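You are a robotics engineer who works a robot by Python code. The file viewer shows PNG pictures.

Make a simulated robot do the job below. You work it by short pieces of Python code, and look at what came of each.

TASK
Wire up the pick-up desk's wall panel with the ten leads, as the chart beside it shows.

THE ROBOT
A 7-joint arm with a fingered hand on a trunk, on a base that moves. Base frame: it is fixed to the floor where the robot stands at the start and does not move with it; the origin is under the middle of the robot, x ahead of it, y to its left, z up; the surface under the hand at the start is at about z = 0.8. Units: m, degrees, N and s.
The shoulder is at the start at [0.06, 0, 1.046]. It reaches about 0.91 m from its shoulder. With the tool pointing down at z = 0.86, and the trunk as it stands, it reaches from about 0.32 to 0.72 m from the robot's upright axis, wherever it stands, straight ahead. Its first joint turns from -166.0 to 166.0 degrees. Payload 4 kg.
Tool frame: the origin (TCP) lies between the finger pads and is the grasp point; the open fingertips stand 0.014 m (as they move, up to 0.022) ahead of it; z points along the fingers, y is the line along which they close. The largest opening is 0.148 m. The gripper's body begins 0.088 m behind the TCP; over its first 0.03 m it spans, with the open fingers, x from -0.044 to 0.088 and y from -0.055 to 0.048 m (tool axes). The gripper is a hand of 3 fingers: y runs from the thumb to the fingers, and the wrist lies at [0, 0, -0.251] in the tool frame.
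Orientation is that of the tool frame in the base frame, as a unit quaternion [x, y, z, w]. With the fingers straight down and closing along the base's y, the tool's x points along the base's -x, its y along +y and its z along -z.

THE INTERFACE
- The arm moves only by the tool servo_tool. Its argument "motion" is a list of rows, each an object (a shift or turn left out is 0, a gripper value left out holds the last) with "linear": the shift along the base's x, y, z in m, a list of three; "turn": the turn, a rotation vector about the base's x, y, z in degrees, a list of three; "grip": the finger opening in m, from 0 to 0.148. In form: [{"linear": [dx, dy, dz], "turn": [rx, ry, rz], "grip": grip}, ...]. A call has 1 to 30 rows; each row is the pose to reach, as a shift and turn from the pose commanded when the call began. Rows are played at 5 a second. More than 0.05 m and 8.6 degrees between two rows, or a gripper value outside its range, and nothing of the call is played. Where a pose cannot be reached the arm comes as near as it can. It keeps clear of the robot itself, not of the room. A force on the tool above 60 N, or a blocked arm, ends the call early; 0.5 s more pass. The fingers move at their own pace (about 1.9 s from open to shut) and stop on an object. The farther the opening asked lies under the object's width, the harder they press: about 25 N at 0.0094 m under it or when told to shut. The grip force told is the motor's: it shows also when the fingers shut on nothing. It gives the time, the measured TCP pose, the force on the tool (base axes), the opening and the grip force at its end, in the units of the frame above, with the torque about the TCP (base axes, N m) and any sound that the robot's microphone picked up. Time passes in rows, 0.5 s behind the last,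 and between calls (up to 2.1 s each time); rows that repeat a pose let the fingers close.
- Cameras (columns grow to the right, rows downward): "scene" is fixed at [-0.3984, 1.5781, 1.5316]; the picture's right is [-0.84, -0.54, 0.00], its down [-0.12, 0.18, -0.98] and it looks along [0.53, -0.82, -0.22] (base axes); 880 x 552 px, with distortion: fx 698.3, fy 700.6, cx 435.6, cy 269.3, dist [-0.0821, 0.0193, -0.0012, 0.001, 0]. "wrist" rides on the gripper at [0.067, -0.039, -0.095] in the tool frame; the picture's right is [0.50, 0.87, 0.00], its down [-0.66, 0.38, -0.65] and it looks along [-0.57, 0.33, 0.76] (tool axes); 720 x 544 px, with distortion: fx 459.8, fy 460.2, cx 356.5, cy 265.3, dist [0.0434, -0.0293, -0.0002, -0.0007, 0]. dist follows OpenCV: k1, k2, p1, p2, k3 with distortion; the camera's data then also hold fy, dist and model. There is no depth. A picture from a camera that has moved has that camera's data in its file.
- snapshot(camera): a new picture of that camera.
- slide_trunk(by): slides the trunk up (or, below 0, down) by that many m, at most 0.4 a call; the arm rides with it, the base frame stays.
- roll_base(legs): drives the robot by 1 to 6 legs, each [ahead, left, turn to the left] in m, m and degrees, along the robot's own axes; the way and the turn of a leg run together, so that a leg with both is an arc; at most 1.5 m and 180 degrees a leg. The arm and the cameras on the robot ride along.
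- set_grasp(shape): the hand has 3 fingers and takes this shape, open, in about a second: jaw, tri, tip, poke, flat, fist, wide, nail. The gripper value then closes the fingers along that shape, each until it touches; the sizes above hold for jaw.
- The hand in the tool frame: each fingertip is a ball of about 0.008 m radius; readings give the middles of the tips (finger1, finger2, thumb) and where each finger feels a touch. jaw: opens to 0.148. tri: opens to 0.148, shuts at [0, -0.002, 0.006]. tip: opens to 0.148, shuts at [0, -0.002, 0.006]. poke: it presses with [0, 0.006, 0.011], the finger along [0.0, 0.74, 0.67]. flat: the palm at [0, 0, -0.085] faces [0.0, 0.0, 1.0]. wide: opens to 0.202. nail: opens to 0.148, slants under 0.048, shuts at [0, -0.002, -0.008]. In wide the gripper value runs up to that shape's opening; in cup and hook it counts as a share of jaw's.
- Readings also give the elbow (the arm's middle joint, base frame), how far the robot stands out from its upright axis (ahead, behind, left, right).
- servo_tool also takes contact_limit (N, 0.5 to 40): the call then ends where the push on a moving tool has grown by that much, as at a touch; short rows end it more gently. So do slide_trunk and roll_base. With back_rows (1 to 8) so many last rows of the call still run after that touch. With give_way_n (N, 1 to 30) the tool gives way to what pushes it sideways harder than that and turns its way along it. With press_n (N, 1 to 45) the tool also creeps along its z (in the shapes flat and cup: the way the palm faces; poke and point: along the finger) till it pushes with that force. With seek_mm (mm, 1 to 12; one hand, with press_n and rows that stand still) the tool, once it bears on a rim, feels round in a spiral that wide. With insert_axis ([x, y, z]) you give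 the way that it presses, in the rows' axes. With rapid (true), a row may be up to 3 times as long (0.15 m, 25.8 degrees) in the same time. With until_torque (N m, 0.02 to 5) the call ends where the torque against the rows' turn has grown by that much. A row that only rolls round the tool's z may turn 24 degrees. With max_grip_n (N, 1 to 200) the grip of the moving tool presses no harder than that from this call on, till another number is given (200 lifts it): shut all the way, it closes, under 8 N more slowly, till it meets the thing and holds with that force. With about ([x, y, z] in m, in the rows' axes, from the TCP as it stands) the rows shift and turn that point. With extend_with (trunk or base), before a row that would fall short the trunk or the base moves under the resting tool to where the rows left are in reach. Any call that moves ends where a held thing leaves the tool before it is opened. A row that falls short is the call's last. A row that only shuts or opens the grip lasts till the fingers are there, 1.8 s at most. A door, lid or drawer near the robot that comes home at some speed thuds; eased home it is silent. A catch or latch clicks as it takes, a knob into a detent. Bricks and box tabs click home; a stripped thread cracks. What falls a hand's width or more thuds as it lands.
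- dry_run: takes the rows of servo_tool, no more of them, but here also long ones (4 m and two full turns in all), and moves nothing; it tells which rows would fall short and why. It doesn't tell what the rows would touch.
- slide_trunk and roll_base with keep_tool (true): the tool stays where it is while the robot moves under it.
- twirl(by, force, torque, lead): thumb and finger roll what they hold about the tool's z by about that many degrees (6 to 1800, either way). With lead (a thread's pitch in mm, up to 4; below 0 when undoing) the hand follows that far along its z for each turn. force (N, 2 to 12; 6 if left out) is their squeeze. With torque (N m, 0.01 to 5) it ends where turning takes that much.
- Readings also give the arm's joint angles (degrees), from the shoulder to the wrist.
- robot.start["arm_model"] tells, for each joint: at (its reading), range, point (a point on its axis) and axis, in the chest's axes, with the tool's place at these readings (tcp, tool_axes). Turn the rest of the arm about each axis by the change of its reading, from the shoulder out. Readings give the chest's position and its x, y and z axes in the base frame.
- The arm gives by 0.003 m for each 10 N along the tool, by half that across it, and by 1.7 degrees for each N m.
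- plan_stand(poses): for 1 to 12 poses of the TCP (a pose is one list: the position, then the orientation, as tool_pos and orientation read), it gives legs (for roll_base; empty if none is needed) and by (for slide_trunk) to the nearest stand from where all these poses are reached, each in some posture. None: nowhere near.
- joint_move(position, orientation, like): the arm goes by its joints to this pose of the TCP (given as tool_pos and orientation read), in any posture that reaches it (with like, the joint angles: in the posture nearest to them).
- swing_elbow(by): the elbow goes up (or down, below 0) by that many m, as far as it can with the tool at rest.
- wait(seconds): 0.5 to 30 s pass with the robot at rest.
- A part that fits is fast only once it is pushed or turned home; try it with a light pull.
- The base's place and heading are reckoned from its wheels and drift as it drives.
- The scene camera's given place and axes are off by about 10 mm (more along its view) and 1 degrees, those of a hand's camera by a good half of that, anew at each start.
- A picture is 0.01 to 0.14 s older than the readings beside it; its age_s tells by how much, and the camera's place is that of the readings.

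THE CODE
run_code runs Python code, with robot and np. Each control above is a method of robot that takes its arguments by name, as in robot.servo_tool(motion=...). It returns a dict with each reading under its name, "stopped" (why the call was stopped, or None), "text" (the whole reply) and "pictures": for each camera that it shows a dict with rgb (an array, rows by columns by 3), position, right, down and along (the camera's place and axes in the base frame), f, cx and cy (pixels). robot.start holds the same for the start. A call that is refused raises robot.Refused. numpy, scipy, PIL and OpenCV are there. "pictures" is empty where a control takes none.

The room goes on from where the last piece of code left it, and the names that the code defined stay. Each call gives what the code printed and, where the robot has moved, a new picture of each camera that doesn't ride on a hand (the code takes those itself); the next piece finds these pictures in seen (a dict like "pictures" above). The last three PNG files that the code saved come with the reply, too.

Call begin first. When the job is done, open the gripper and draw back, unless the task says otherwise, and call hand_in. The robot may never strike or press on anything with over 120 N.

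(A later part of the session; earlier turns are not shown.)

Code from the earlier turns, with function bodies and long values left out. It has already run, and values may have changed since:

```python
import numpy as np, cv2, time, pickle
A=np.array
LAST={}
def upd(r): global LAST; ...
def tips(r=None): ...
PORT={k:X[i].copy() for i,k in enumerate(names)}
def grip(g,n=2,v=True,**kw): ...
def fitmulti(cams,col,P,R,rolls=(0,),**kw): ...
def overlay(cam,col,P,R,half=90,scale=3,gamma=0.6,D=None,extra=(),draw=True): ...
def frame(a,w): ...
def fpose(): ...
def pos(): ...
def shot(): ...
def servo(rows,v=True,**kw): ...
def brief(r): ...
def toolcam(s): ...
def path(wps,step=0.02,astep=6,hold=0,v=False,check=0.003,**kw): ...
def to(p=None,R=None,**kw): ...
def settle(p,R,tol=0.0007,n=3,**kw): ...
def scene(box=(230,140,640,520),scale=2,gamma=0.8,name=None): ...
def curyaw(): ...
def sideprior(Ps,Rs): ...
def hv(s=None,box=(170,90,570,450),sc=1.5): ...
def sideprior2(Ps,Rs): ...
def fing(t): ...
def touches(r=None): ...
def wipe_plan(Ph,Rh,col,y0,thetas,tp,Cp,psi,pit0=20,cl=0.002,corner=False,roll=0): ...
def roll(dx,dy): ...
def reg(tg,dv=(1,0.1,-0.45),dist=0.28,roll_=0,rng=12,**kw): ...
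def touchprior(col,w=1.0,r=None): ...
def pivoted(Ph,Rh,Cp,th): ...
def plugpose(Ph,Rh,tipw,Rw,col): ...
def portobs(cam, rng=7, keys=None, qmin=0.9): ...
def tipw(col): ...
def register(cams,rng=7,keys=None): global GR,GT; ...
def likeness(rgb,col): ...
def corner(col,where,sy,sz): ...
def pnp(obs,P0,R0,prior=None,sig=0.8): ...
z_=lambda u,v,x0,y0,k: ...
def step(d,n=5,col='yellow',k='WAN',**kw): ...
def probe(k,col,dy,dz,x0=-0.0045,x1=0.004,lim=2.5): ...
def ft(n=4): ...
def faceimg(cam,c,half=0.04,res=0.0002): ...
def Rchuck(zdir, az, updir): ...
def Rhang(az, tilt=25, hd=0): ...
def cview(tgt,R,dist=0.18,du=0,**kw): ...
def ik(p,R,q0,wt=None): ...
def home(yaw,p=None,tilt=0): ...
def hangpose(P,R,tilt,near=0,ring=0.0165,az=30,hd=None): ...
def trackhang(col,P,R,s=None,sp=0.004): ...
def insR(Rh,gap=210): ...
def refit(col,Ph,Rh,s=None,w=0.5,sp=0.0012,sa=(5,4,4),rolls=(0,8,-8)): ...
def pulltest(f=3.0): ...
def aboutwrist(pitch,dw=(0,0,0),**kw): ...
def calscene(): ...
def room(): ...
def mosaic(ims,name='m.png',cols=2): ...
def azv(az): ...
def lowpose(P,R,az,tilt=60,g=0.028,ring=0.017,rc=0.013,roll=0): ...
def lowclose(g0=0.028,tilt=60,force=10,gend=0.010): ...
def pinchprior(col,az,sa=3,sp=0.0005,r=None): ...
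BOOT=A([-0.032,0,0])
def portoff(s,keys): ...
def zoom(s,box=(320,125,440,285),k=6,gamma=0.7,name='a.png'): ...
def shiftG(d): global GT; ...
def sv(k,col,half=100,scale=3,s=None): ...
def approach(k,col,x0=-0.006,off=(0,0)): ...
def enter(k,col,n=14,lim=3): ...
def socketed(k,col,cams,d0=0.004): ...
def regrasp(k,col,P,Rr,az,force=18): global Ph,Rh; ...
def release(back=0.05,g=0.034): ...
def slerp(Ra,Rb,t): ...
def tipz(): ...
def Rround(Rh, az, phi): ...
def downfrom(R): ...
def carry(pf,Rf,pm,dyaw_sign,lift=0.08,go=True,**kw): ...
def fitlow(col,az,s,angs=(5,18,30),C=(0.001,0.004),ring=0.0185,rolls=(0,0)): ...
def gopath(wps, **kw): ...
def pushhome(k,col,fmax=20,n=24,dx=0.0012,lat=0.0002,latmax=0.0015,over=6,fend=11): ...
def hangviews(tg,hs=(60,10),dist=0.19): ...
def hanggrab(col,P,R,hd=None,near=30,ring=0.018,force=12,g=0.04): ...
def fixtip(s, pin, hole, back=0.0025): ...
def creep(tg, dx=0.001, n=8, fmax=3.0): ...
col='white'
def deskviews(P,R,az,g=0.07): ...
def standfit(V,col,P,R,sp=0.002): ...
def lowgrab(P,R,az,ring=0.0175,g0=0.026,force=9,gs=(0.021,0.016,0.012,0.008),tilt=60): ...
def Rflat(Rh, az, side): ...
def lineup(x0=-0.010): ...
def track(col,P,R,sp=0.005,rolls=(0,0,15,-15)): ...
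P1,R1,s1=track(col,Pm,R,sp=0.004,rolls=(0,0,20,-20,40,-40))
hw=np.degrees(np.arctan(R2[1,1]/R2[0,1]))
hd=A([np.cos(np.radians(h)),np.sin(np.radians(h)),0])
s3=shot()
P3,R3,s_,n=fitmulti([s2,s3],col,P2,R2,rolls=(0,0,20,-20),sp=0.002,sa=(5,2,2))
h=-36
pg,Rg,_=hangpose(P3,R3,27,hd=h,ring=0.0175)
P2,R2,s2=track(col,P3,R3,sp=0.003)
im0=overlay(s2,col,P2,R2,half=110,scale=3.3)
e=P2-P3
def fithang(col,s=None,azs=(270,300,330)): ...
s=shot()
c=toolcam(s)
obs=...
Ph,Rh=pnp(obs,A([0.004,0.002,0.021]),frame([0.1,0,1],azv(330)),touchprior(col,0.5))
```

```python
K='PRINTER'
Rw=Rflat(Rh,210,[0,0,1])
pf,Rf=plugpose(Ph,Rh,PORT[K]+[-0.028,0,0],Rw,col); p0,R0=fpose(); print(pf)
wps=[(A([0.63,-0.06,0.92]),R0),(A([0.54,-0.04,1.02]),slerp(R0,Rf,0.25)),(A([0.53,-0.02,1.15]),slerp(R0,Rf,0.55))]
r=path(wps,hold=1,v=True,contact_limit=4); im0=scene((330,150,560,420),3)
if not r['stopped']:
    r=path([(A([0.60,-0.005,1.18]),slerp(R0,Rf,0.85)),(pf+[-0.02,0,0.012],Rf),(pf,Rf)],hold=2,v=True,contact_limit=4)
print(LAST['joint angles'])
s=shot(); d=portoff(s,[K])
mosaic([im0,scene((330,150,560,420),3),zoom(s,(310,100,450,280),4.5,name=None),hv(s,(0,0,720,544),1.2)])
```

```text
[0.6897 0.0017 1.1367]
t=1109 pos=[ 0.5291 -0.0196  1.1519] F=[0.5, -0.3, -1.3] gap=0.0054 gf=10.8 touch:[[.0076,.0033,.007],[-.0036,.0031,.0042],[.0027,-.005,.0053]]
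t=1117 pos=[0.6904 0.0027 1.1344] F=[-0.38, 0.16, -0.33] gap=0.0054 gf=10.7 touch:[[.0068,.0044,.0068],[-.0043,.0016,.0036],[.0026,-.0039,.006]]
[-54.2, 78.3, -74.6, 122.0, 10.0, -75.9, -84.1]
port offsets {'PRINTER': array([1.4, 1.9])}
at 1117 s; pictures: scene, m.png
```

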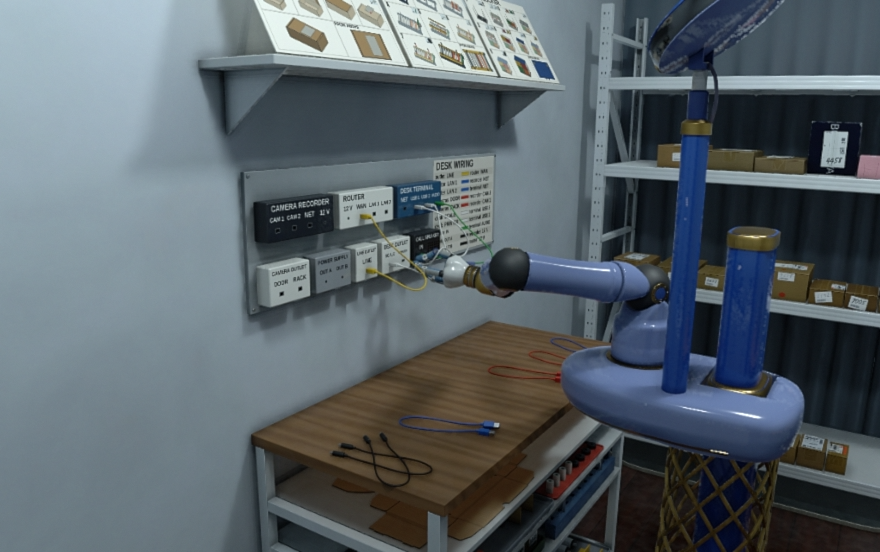

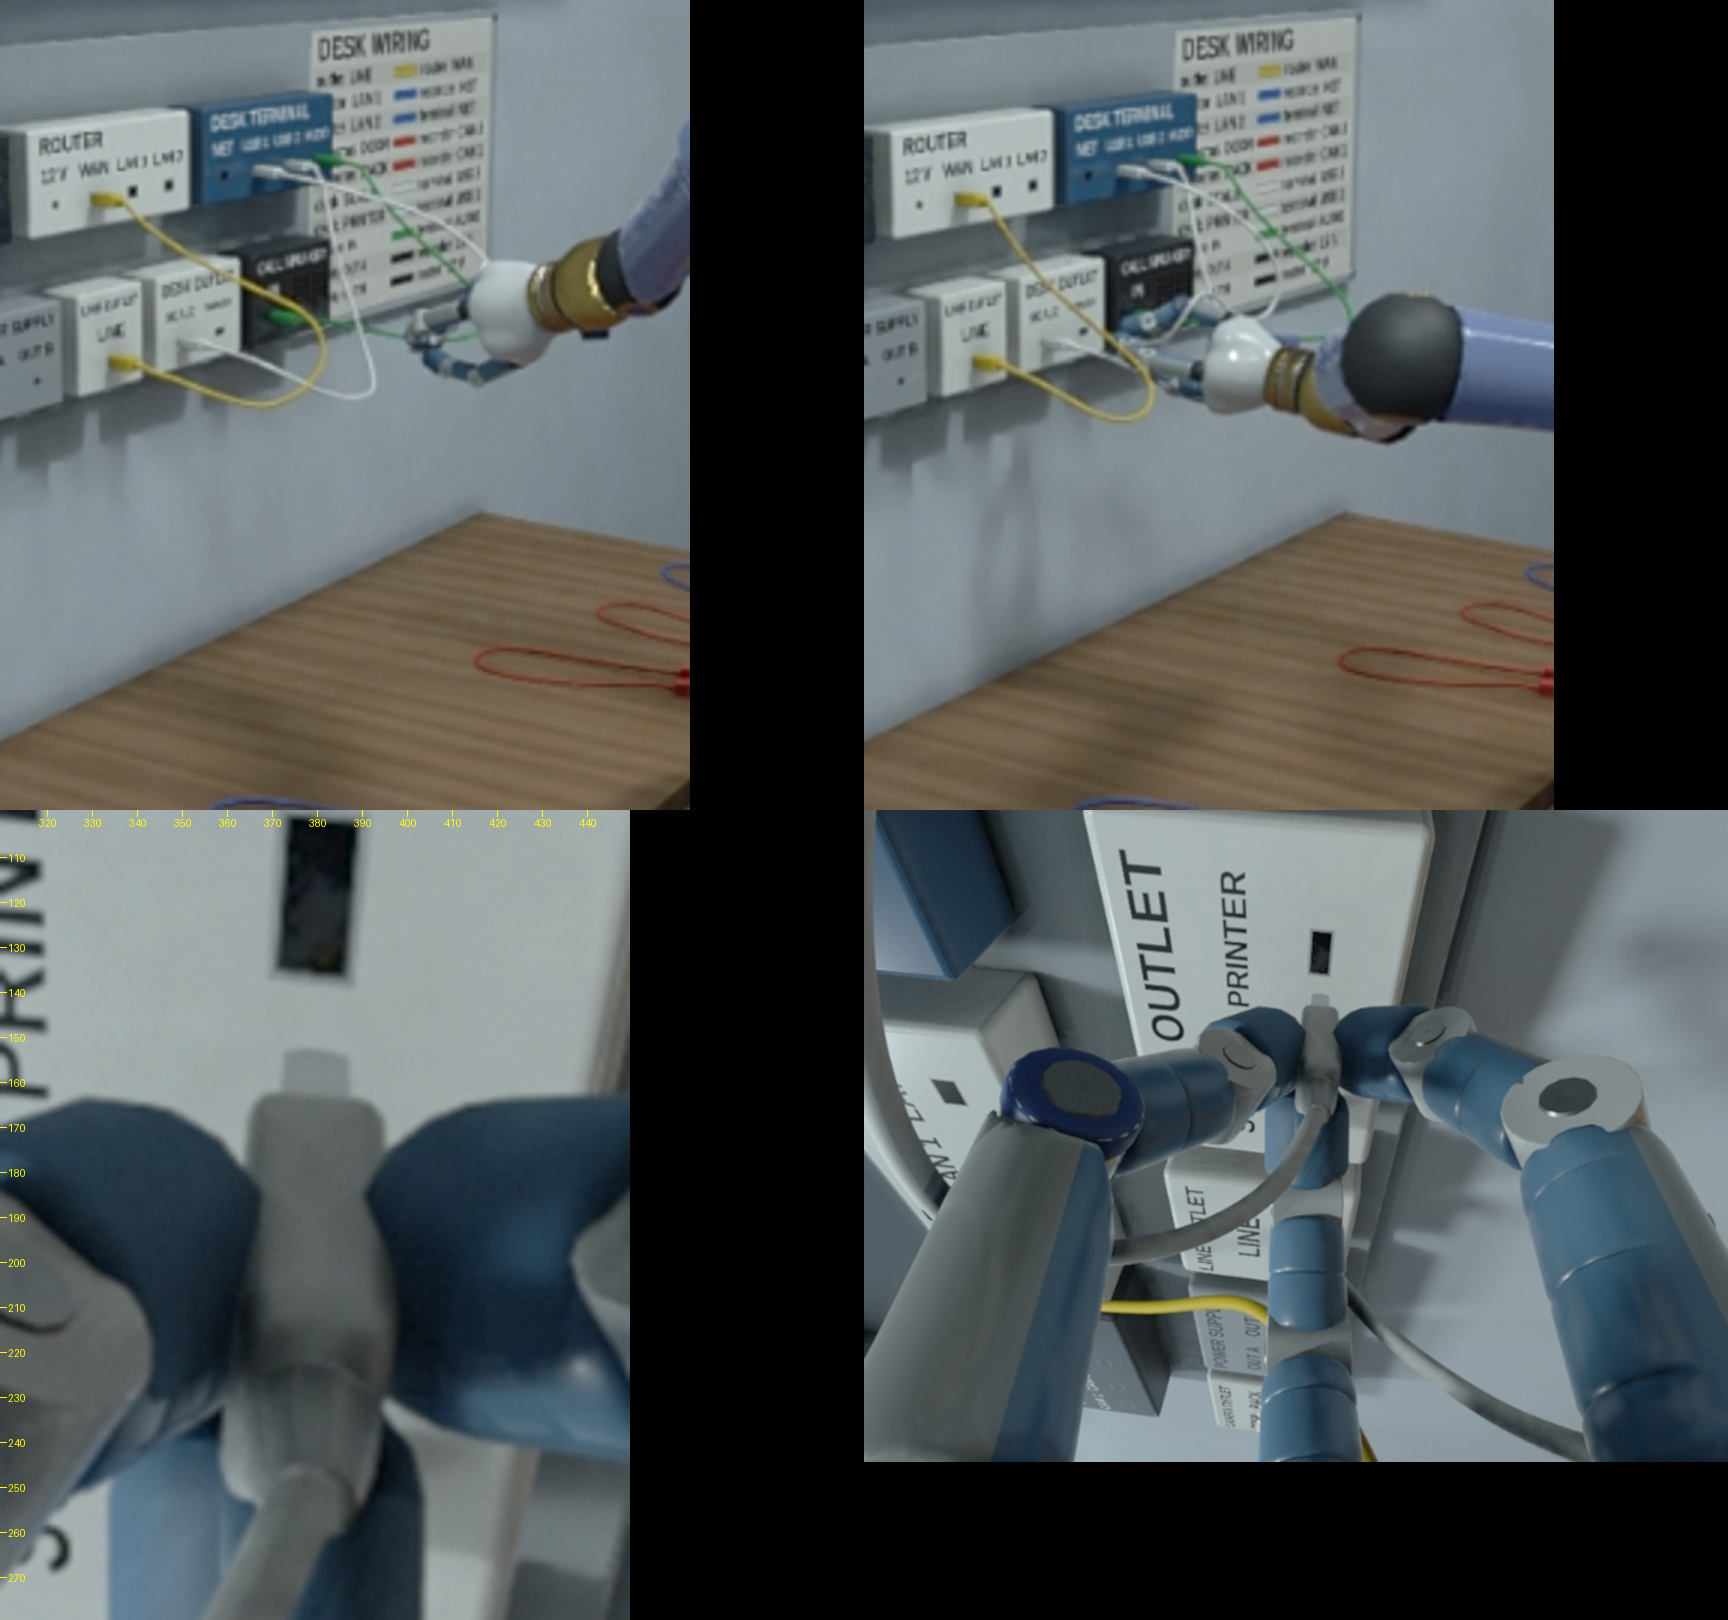

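```python
print(tips())
shiftG(d[K])
Ph,Rh,c=refit(col,A([0.0047,0.0005,0.0176]),frame([0.035,0.058,0.998],[0.854,-0.521,0]),s=s,sp=0.0006,sa=(2,2,2),rolls=(0,0))
im0=overlay(c,col,Ph,Rh,half=75,scale=4)
Rw=Rflat(Rh,210,[0,0,1])
tg,im1=lineup()
creep(tg,n=12,fmax=4)
s=shot(); mosaic([im0,im1,sv(K,col,s=s,half=75,scale=5)])
```

```text
[[ 0.01    0.0088  0.0062]
 [-0.0081  0.0033  0.0049]
 [-0.0003 -0.0098  0.0053]]
in hand [0.0023 0.0007 0.0158] [-0.094  0.065  0.993] [ 0.85  -0.514  0.115] 0.33
tip-port [-10.1   0.2  -0.5]
port offsets {}
-3.8,-1.8,0.8:2.3 | -3.4,-1.0,0.4:2.8 | -3.3,-0.5,0.5:4.0
at 1122 s; pictures: scene, m.png
```

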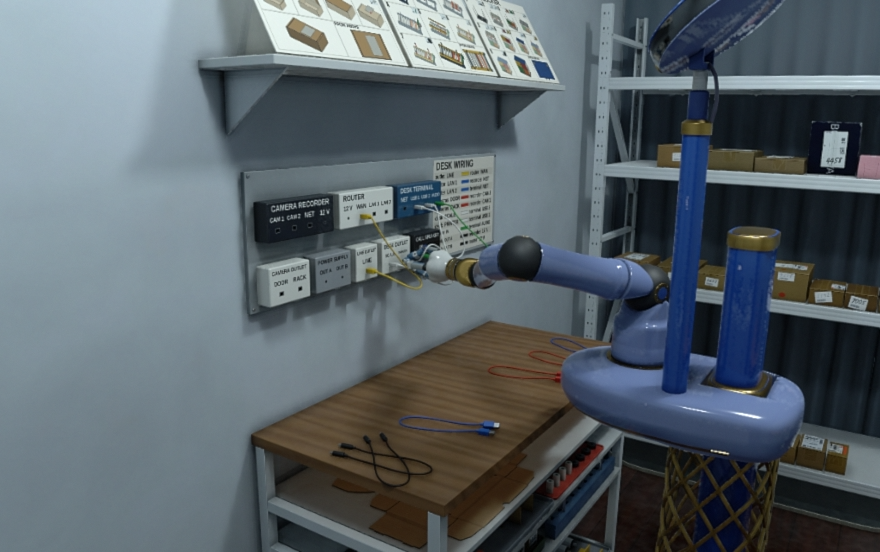

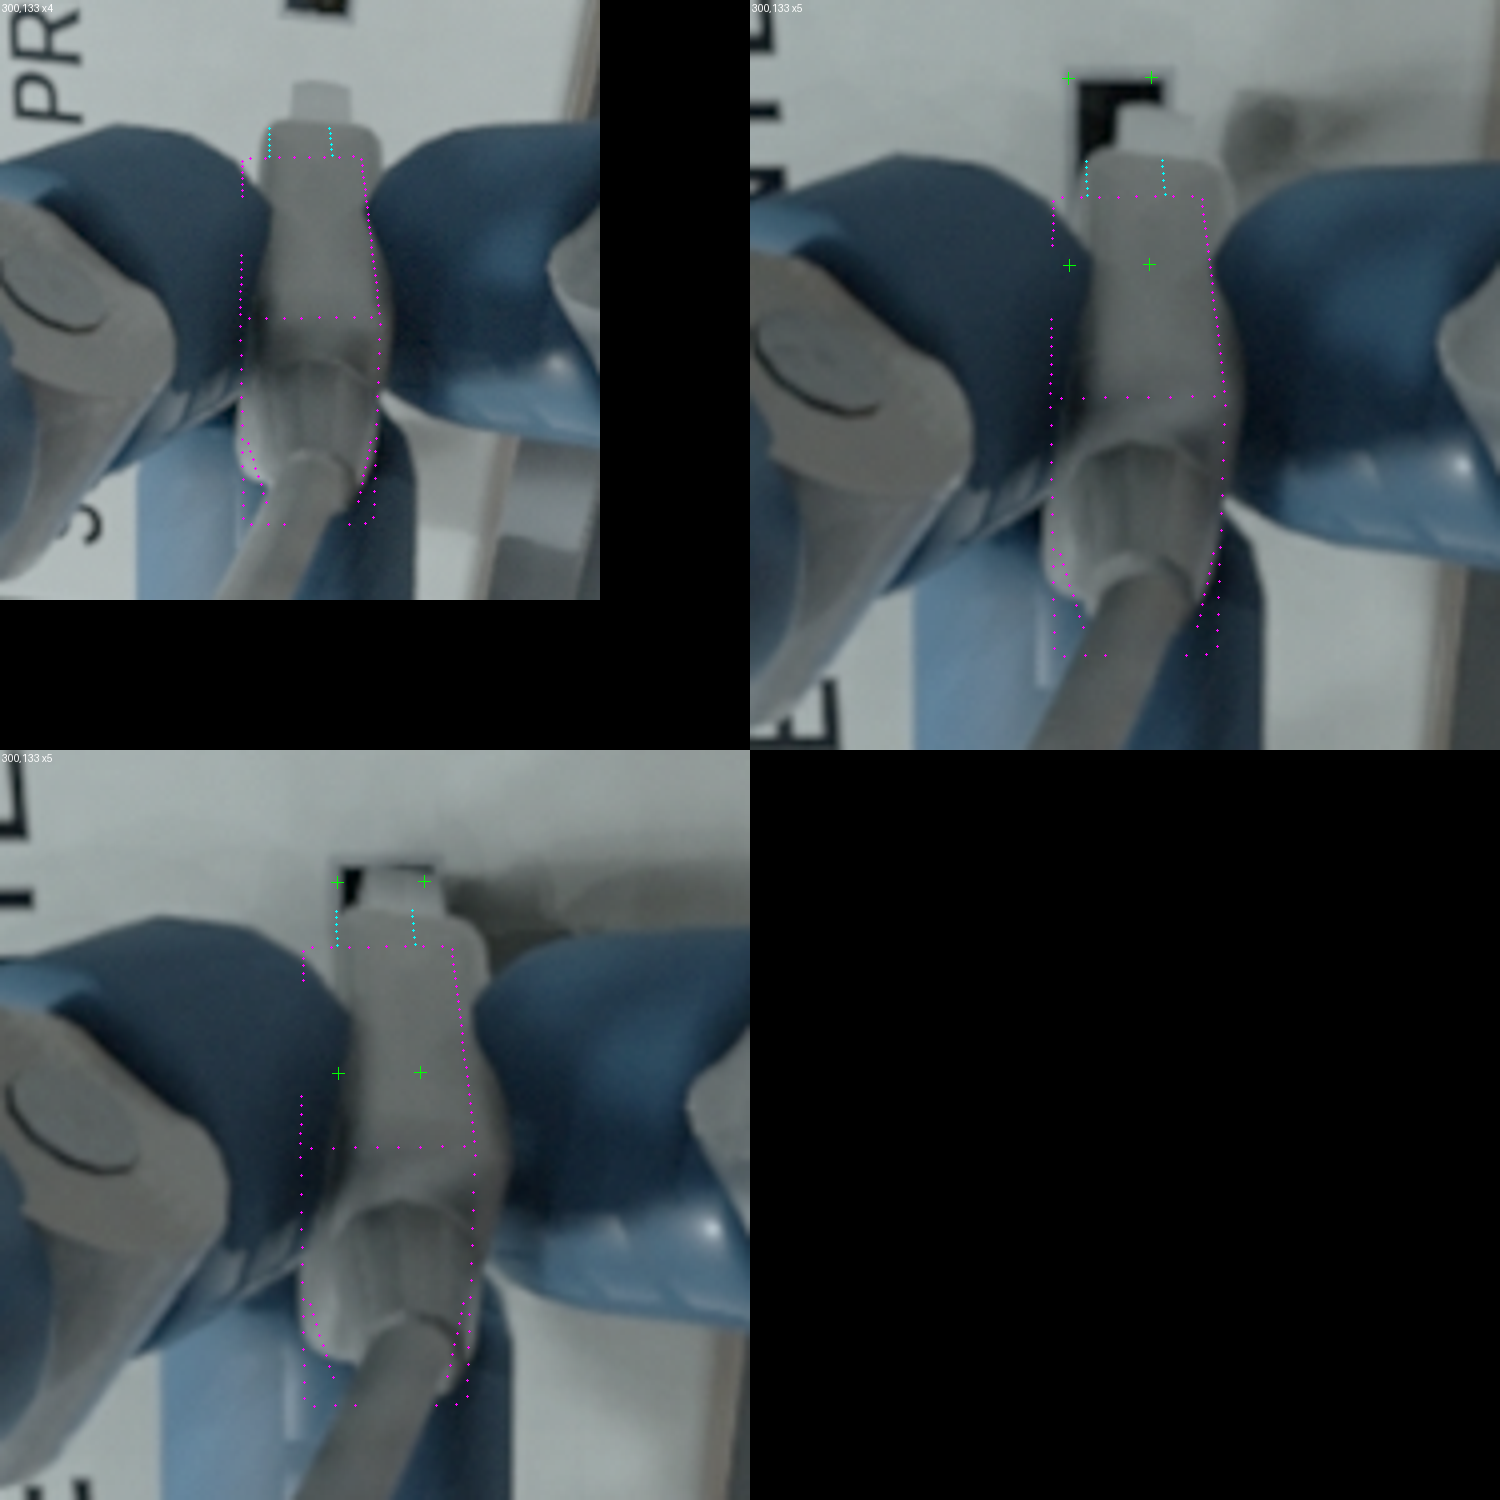

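```python
servo([{'linear':[-0.004,0,0]},{'linear':[-0.008,0,0]},{'linear':[-0.012,0,0]},{'linear':[-0.012,0,0]}])
grip(0,n=2,max_grip_n=20)
s=shot(); zoom(s,(330,120,430,280),7)
```

```text
t=1124 pos=[0.7094 0.0023 1.1359] F=[0.7, -0.2, -0.2] gap=0.0051 gf=10.6 touch:[[.0056,.0039,.0059],[-.0041,.0022,.0044],[.0016,-.0038,.0064]]
t=1124 pos=[0.7092 0.0024 1.136 ] F=[0.08, 0.15, -0.09] gap=0.0057 gf=14.1 touch:[[.0058,.0041,.0062],[-.0038,.0018,.0038],[.0019,-.004,.0052]]
at 1124 s; pictures: scene, a.png
```

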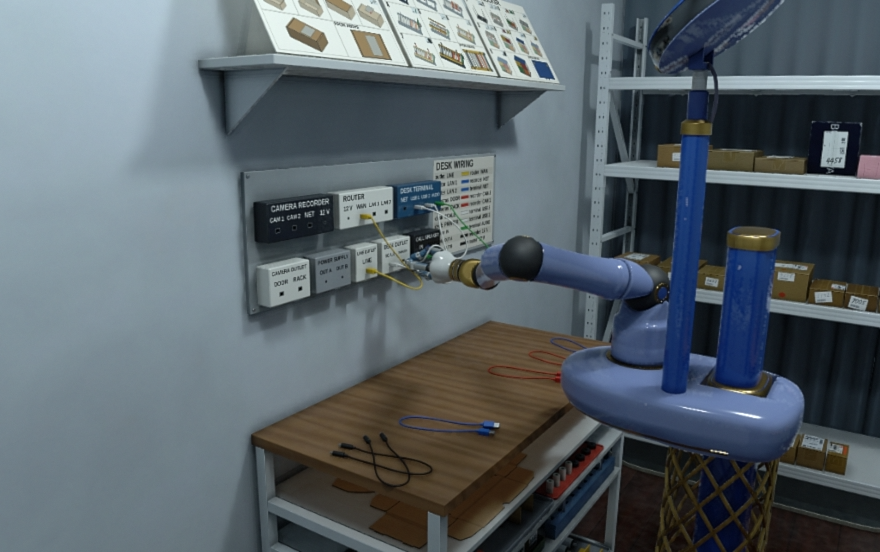

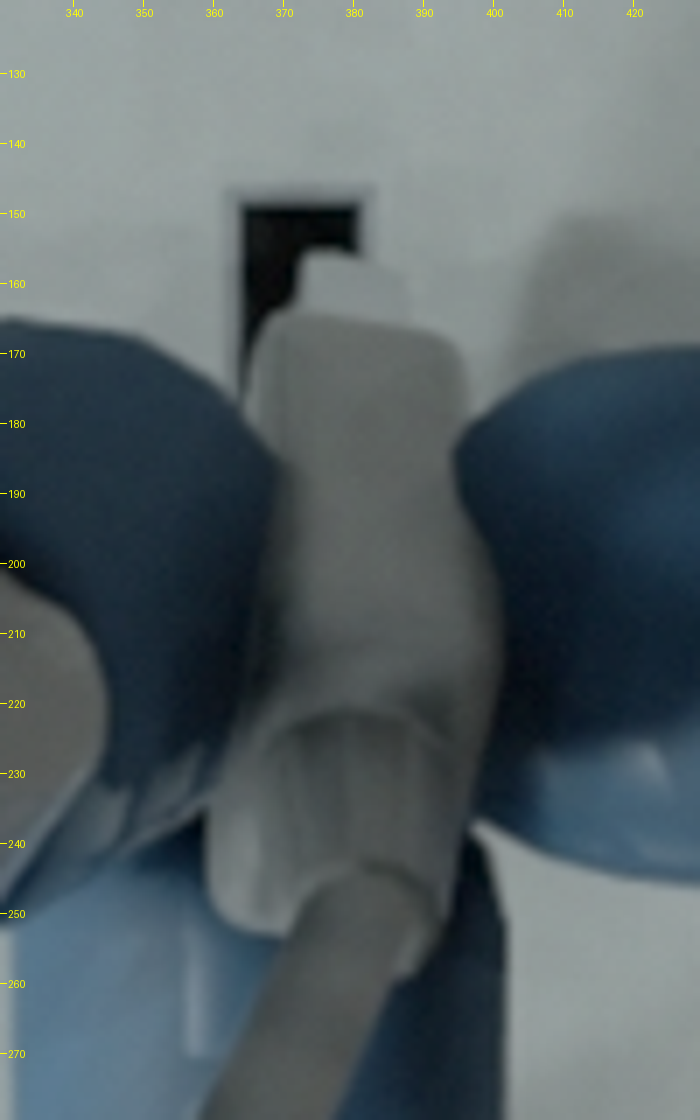

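```python
c=toolcam(s)
obs=[(c,corner(col,'tip',1,-1),(372.5,155)),(c,corner(col,'tip',1,1),(387,158)),(c,corner(col,'front',1,-1),(367.5,164)),(c,corner(col,'front',1,1),(396,168)),(c,corner(col,'rear',1,1),(401.5,215)),(c,corner(col,'rear',-1,-1),(358.5,251)),(c,BOOT,(381,253))]
tp=touchprior(col,0.4)
P1,R1=pnp(obs,A([0.004,0.002,0.0195]),frame([0.0,0,1],azv(335)),lambda Ps,Rs:tp(Ps,Rs)+((Ps[:,2]-0.019)/0.0008)**2); print(P1,R1[:,0],R1[:,1])
overlay(c,col,P1,R1,half=70,scale=6,gamma=0.7).save('a.png')
```

```text
pnp res [-0.1 -0.6 -0.2 -0.6  0.9 -0.3 -0.2  1.3  0.8 -2.1 -0.9  2.2 -0.4  0.3]
[0.0026 0.001  0.0201] [-0.0372  0.0144  0.9992] [ 0.9528 -0.3011  0.0398]
at 1124 s; pictures: a.png
```

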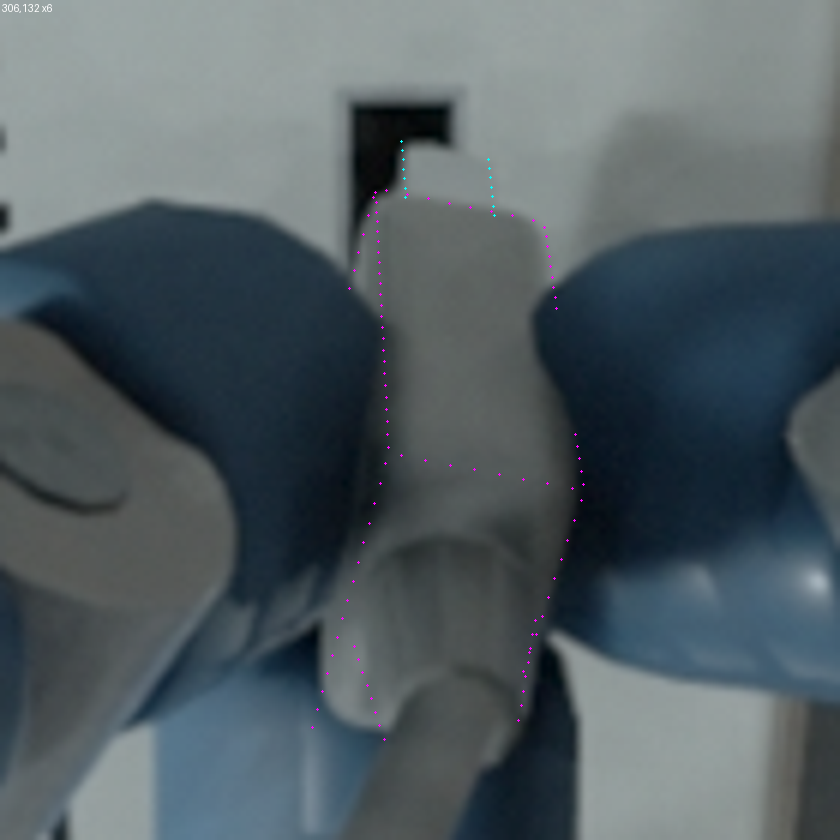

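```python
Ph,Rh=P1,R1; Rw=Rflat(Rh,210,[0,0,1])
approach(K,col,x0=-0.018); s=shot(); d=portoff(s,[K]); im0=sv(K,col,s=s,half=85,scale=4.5)
if K in d: shiftG(d[K])
approach(K,col,x0=-0.003); s=shot(); im1=sv(K,col,s=s,half=65,scale=6); print(brief(LAST))
mosaic([im0,im1])
```

```text
tip-port [-17.8  -0.1   0.6]
port offsets {}
tip-port [-3.9 -0.9  0.4]
t=1129 pos=[0.7136 0.0028 1.1367] F=[0.8, 0.8, 0.0] gap=0.0056 gf=14.1 touch:[[.0071,.0045,.0055],[-.0036,.0013,.0037],[.0018,-.0043,.0048]]
at 1129 s; pictures: scene, m.png
```

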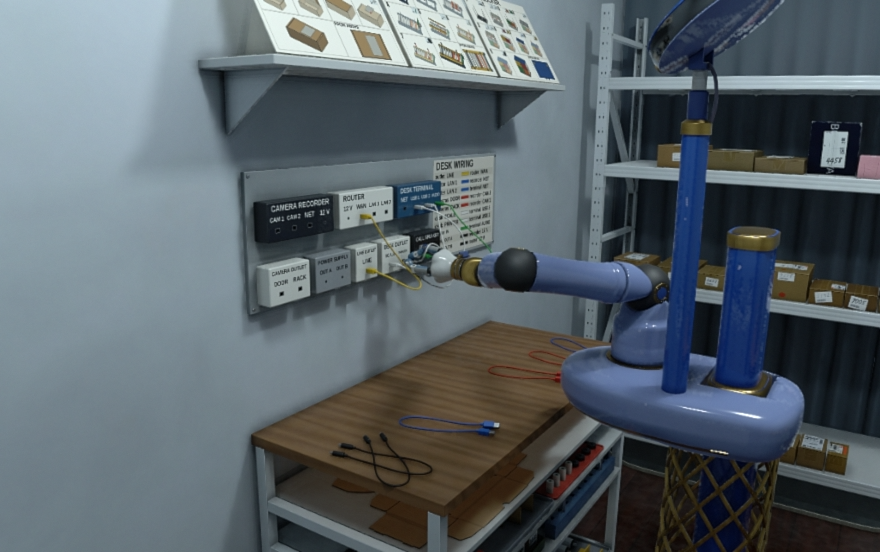

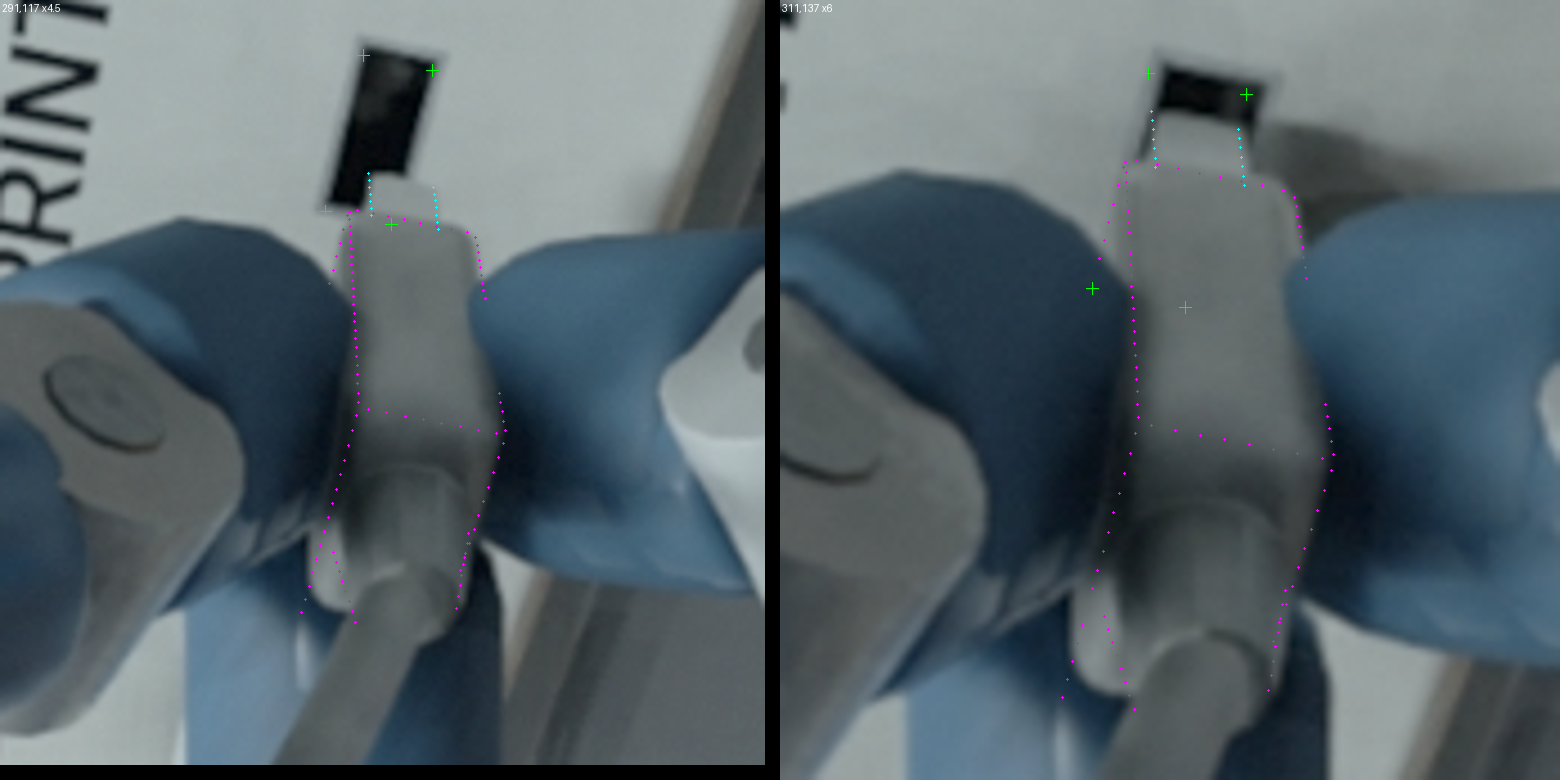

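```python
tg=pos()+[0.0039,0.0002,-0.0003]
creep(tg,n=10,fmax=4)
s=shot(); im0=sv(K,col,s=s,half=65,scale=6); im0.save('a.png')
```

```text
-2.3,-0.4,0.2:0.1 | -1.4,0.5,0.5:-0.0 | -0.6,0.1,0.5:1.0 | -0.3,-0.1,0.3:1.2 | 1.1,0.5,0.2:1.7 | 1.4,-0.7,0.3:2.8 | 2.0,-0.2,0.1:4.1
at 1135 s; pictures: scene, a.png
```

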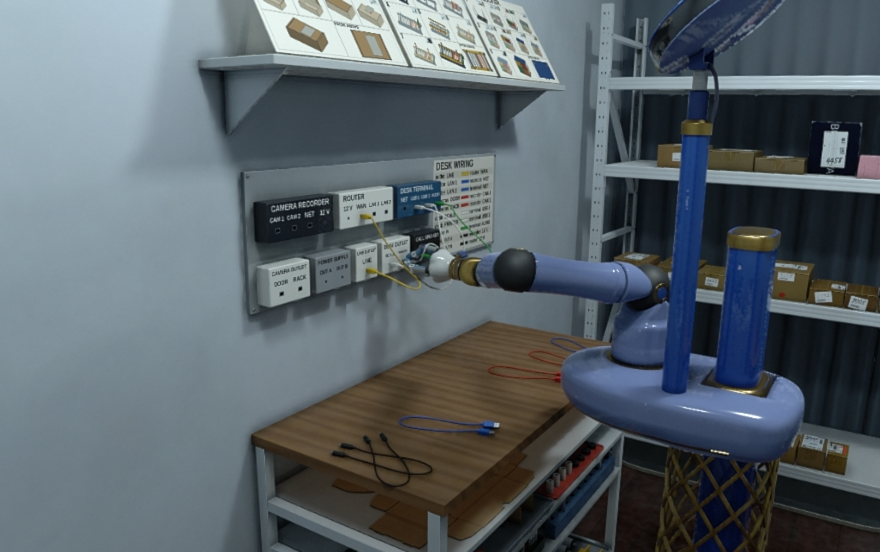

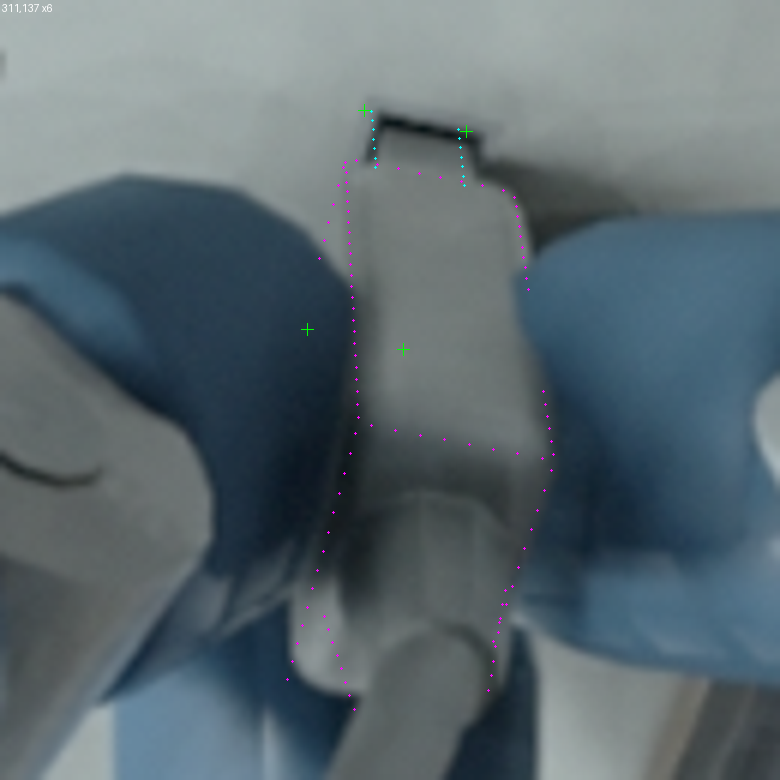

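```python
grip(0,n=1,max_grip_n=25)
ok=pushhome(K,col,fmax=15,n=16,over=3,fend=12)
s=shot(); im0=sv(K,col,s=s,half=65,scale=6)
if ok: pulltest(2.0)
mosaic([im0,scene((360,180,520,320),5.5)])
```

```text
t=1136 pos=[0.7202 0.0029 1.1362] F=[-3.68, 0.02, 0.0] gap=0.0052 gf=24.9 touch:[[.0044,.0044,.0061],[-.0029,.0022,.0048],[.0012,-.0027,.005]]
4.0:6(0.7,-0.1) | 3.8:7(0.8,0.0) | 4.1:9(1.0,-0.4) | 4.9:10(2.0,0.7) | 5.2:11(1.0,0.9) | 5.6:12(0.7,1.6) | 6.0:13(1.6,-0.3) | 6.6:16(1.0,-1.3)
t=1141 pos=[0.7241 0.003  1.1375] F=[-16.2, 0.98, -1.32] gap=0.0056 gf=24.8 touch:[[.0027,.0064,.006],[-.0038,.0022,.0048],[.0017,-.0027,.0045]]
at 1141 s; pictures: scene, m.png
```

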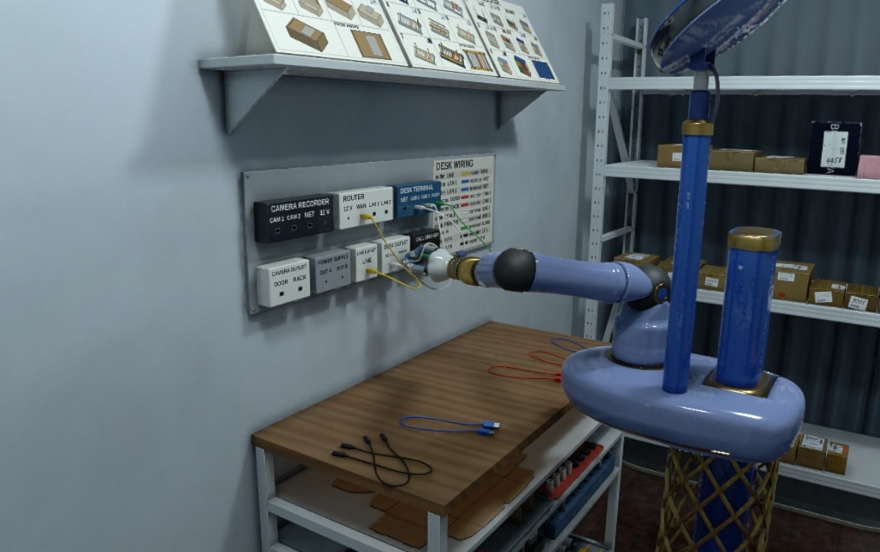

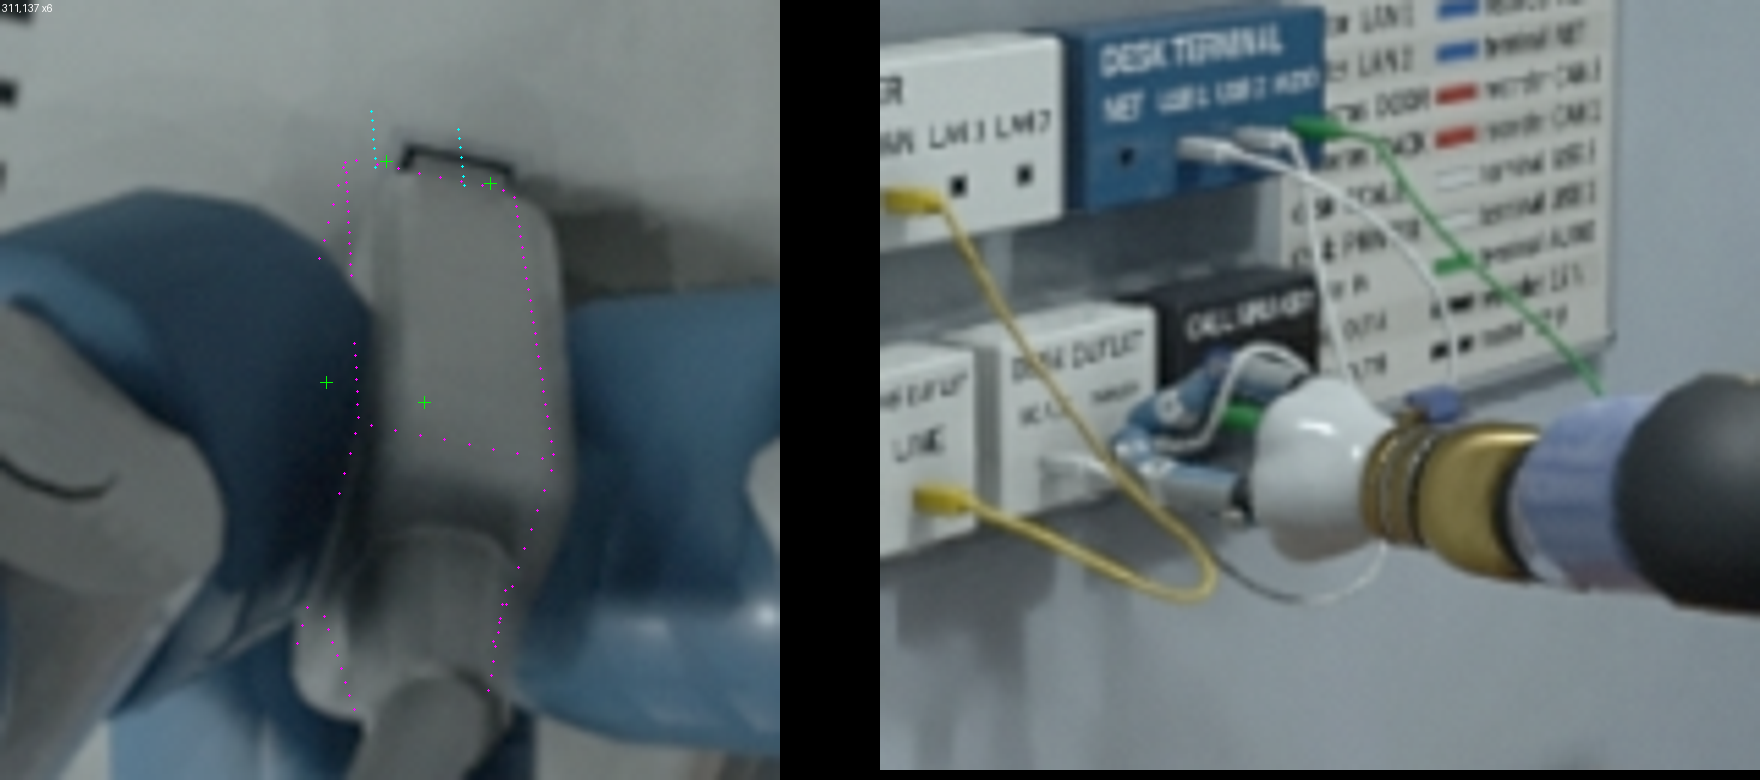

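```python
servo([{'linear':[-0.002,0,0]}]*2)
grip(0,n=2,max_grip_n=14)
ok=pushhome(K,col,fmax=14,n=10,over=3,fend=12)
s=shot(); im0=sv(K,col,s=s,half=65,scale=6); im0.save('a.png')
```

```text
t=1142 pos=[0.7238 0.0029 1.1375] F=[-13.0, 0.9, -0.3] gap=0.0056 gf=25.6 touch:[[.0026,.006,.0049],[-.0034,.0022,.0041],[.0007,-.0031,.0051]]
t=1142 pos=[0.7239 0.003  1.1371] F=[-12.57, 1.06, 0.61] gap=0.0058 gf=14.7 touch:[[.0033,.006,.0055],[-.0032,.0012,.0027],[.001,-.0027,.0045]]
6.5:15(0.5,0.6)
t=1143 pos=[0.7241 0.0026 1.1369] F=[-15.48, 0.51, 0.64] gap=0.0055 gf=14.3 touch:[[.003,.0062,.0049],[-.0032,.0009,.0028],[.0009,-.0036,.005]]
at 1143 s; pictures: scene, a.png
```

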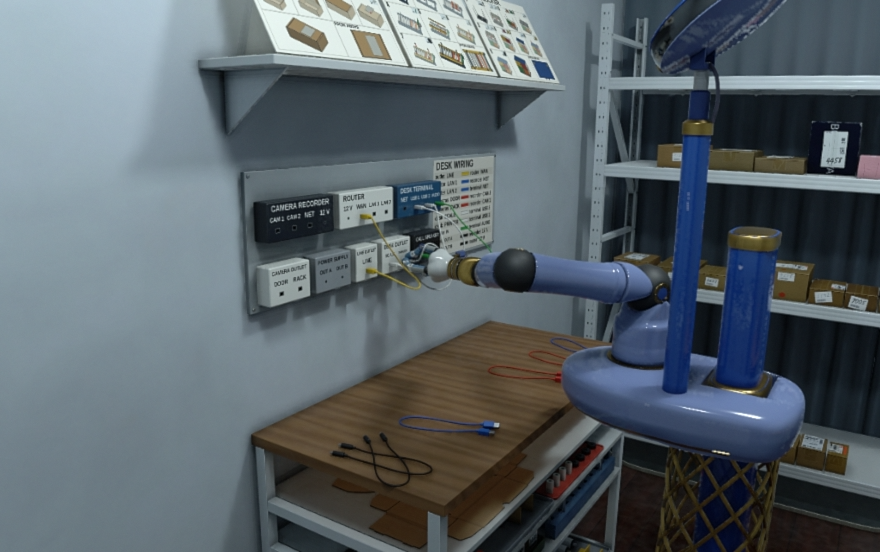

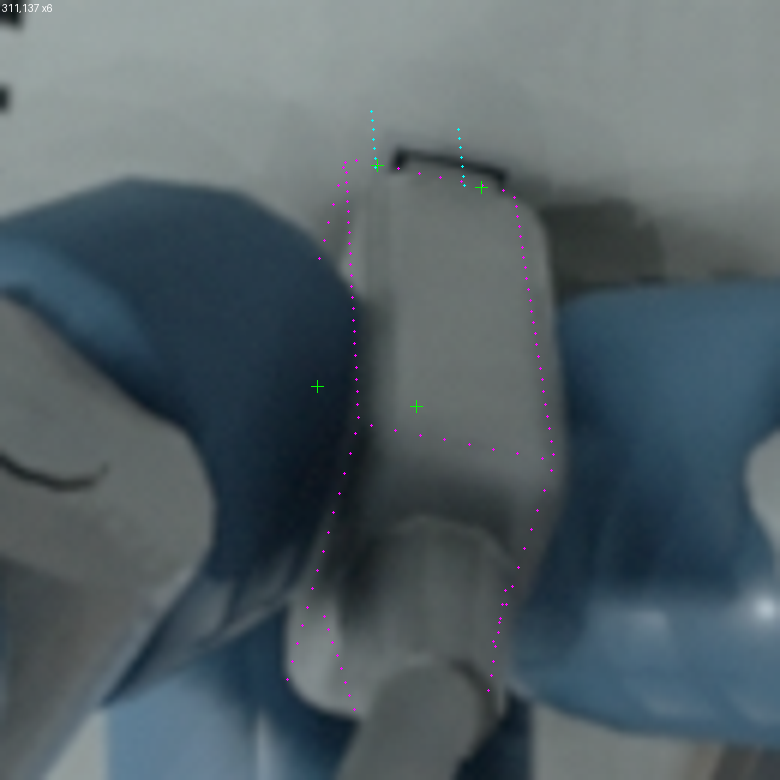

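```python
print([l for l in LAST['text'].split('\n') if 'torque' in l])
for i in range(6):
    r=servo([{'linear':[-0.002,0,0]}]*3,v=False); F=A(r['mean force']); print(F.round(1),end=' ')
    if F[0]>-2.5: break
grip(0.028,n=1)
s=shot(); Ps,Rs=socketed(K,col,[s]); im0=overlay(s,col,Ps,Rs,half=80,scale=4.5)
Rr=Rchuck([1,0,0],210,[0,0,1])
pg=A([Ps[0],PORT[K][1],PORT[K][2]])-Rr@(azv(30)*0.0012+[0,0,0.0225]); print(pg,pos())
to(pg,Rr,step=0.004,astep=4,hold=2,contact_limit=3,v=True,check=0.001); 
s=shot(); Ps,Rs=socketed(K,col,[s])
mosaic([im0,overlay(s,col,Ps,Rs,half=80,scale=4.5),scene((360,180,520,320),5)])
```

```text
['torque: [-0.05, -0.01, 0.01]']
[-12.4   1.   -0.9] [-9.1  0.6  0.4] [-3.6  0.6  0. ] [-1.1  0.2  0.5] t=1148 pos=[0.7212 0.0028 1.1356] F=[0.19, -0.42, -0.16] gap=0.0281 gf=0.0
PRINTER shoulder-port [-4.  -0.   0.2] [ 1.   -0.   -0.07]
[0.7216 0.0008 1.1359] [0.7212 0.0028 1.1356]
t=1151 pos=[0.7215 0.0018 1.1363] F=[-0.51, -0.04, -0.15] gap=0.0281 gf=0.0
PRINTER shoulder-port [-4.8 -0.4  0.7] [ 1.    0.02 -0.07]
at 1151 s; pictures: scene, m.png
```

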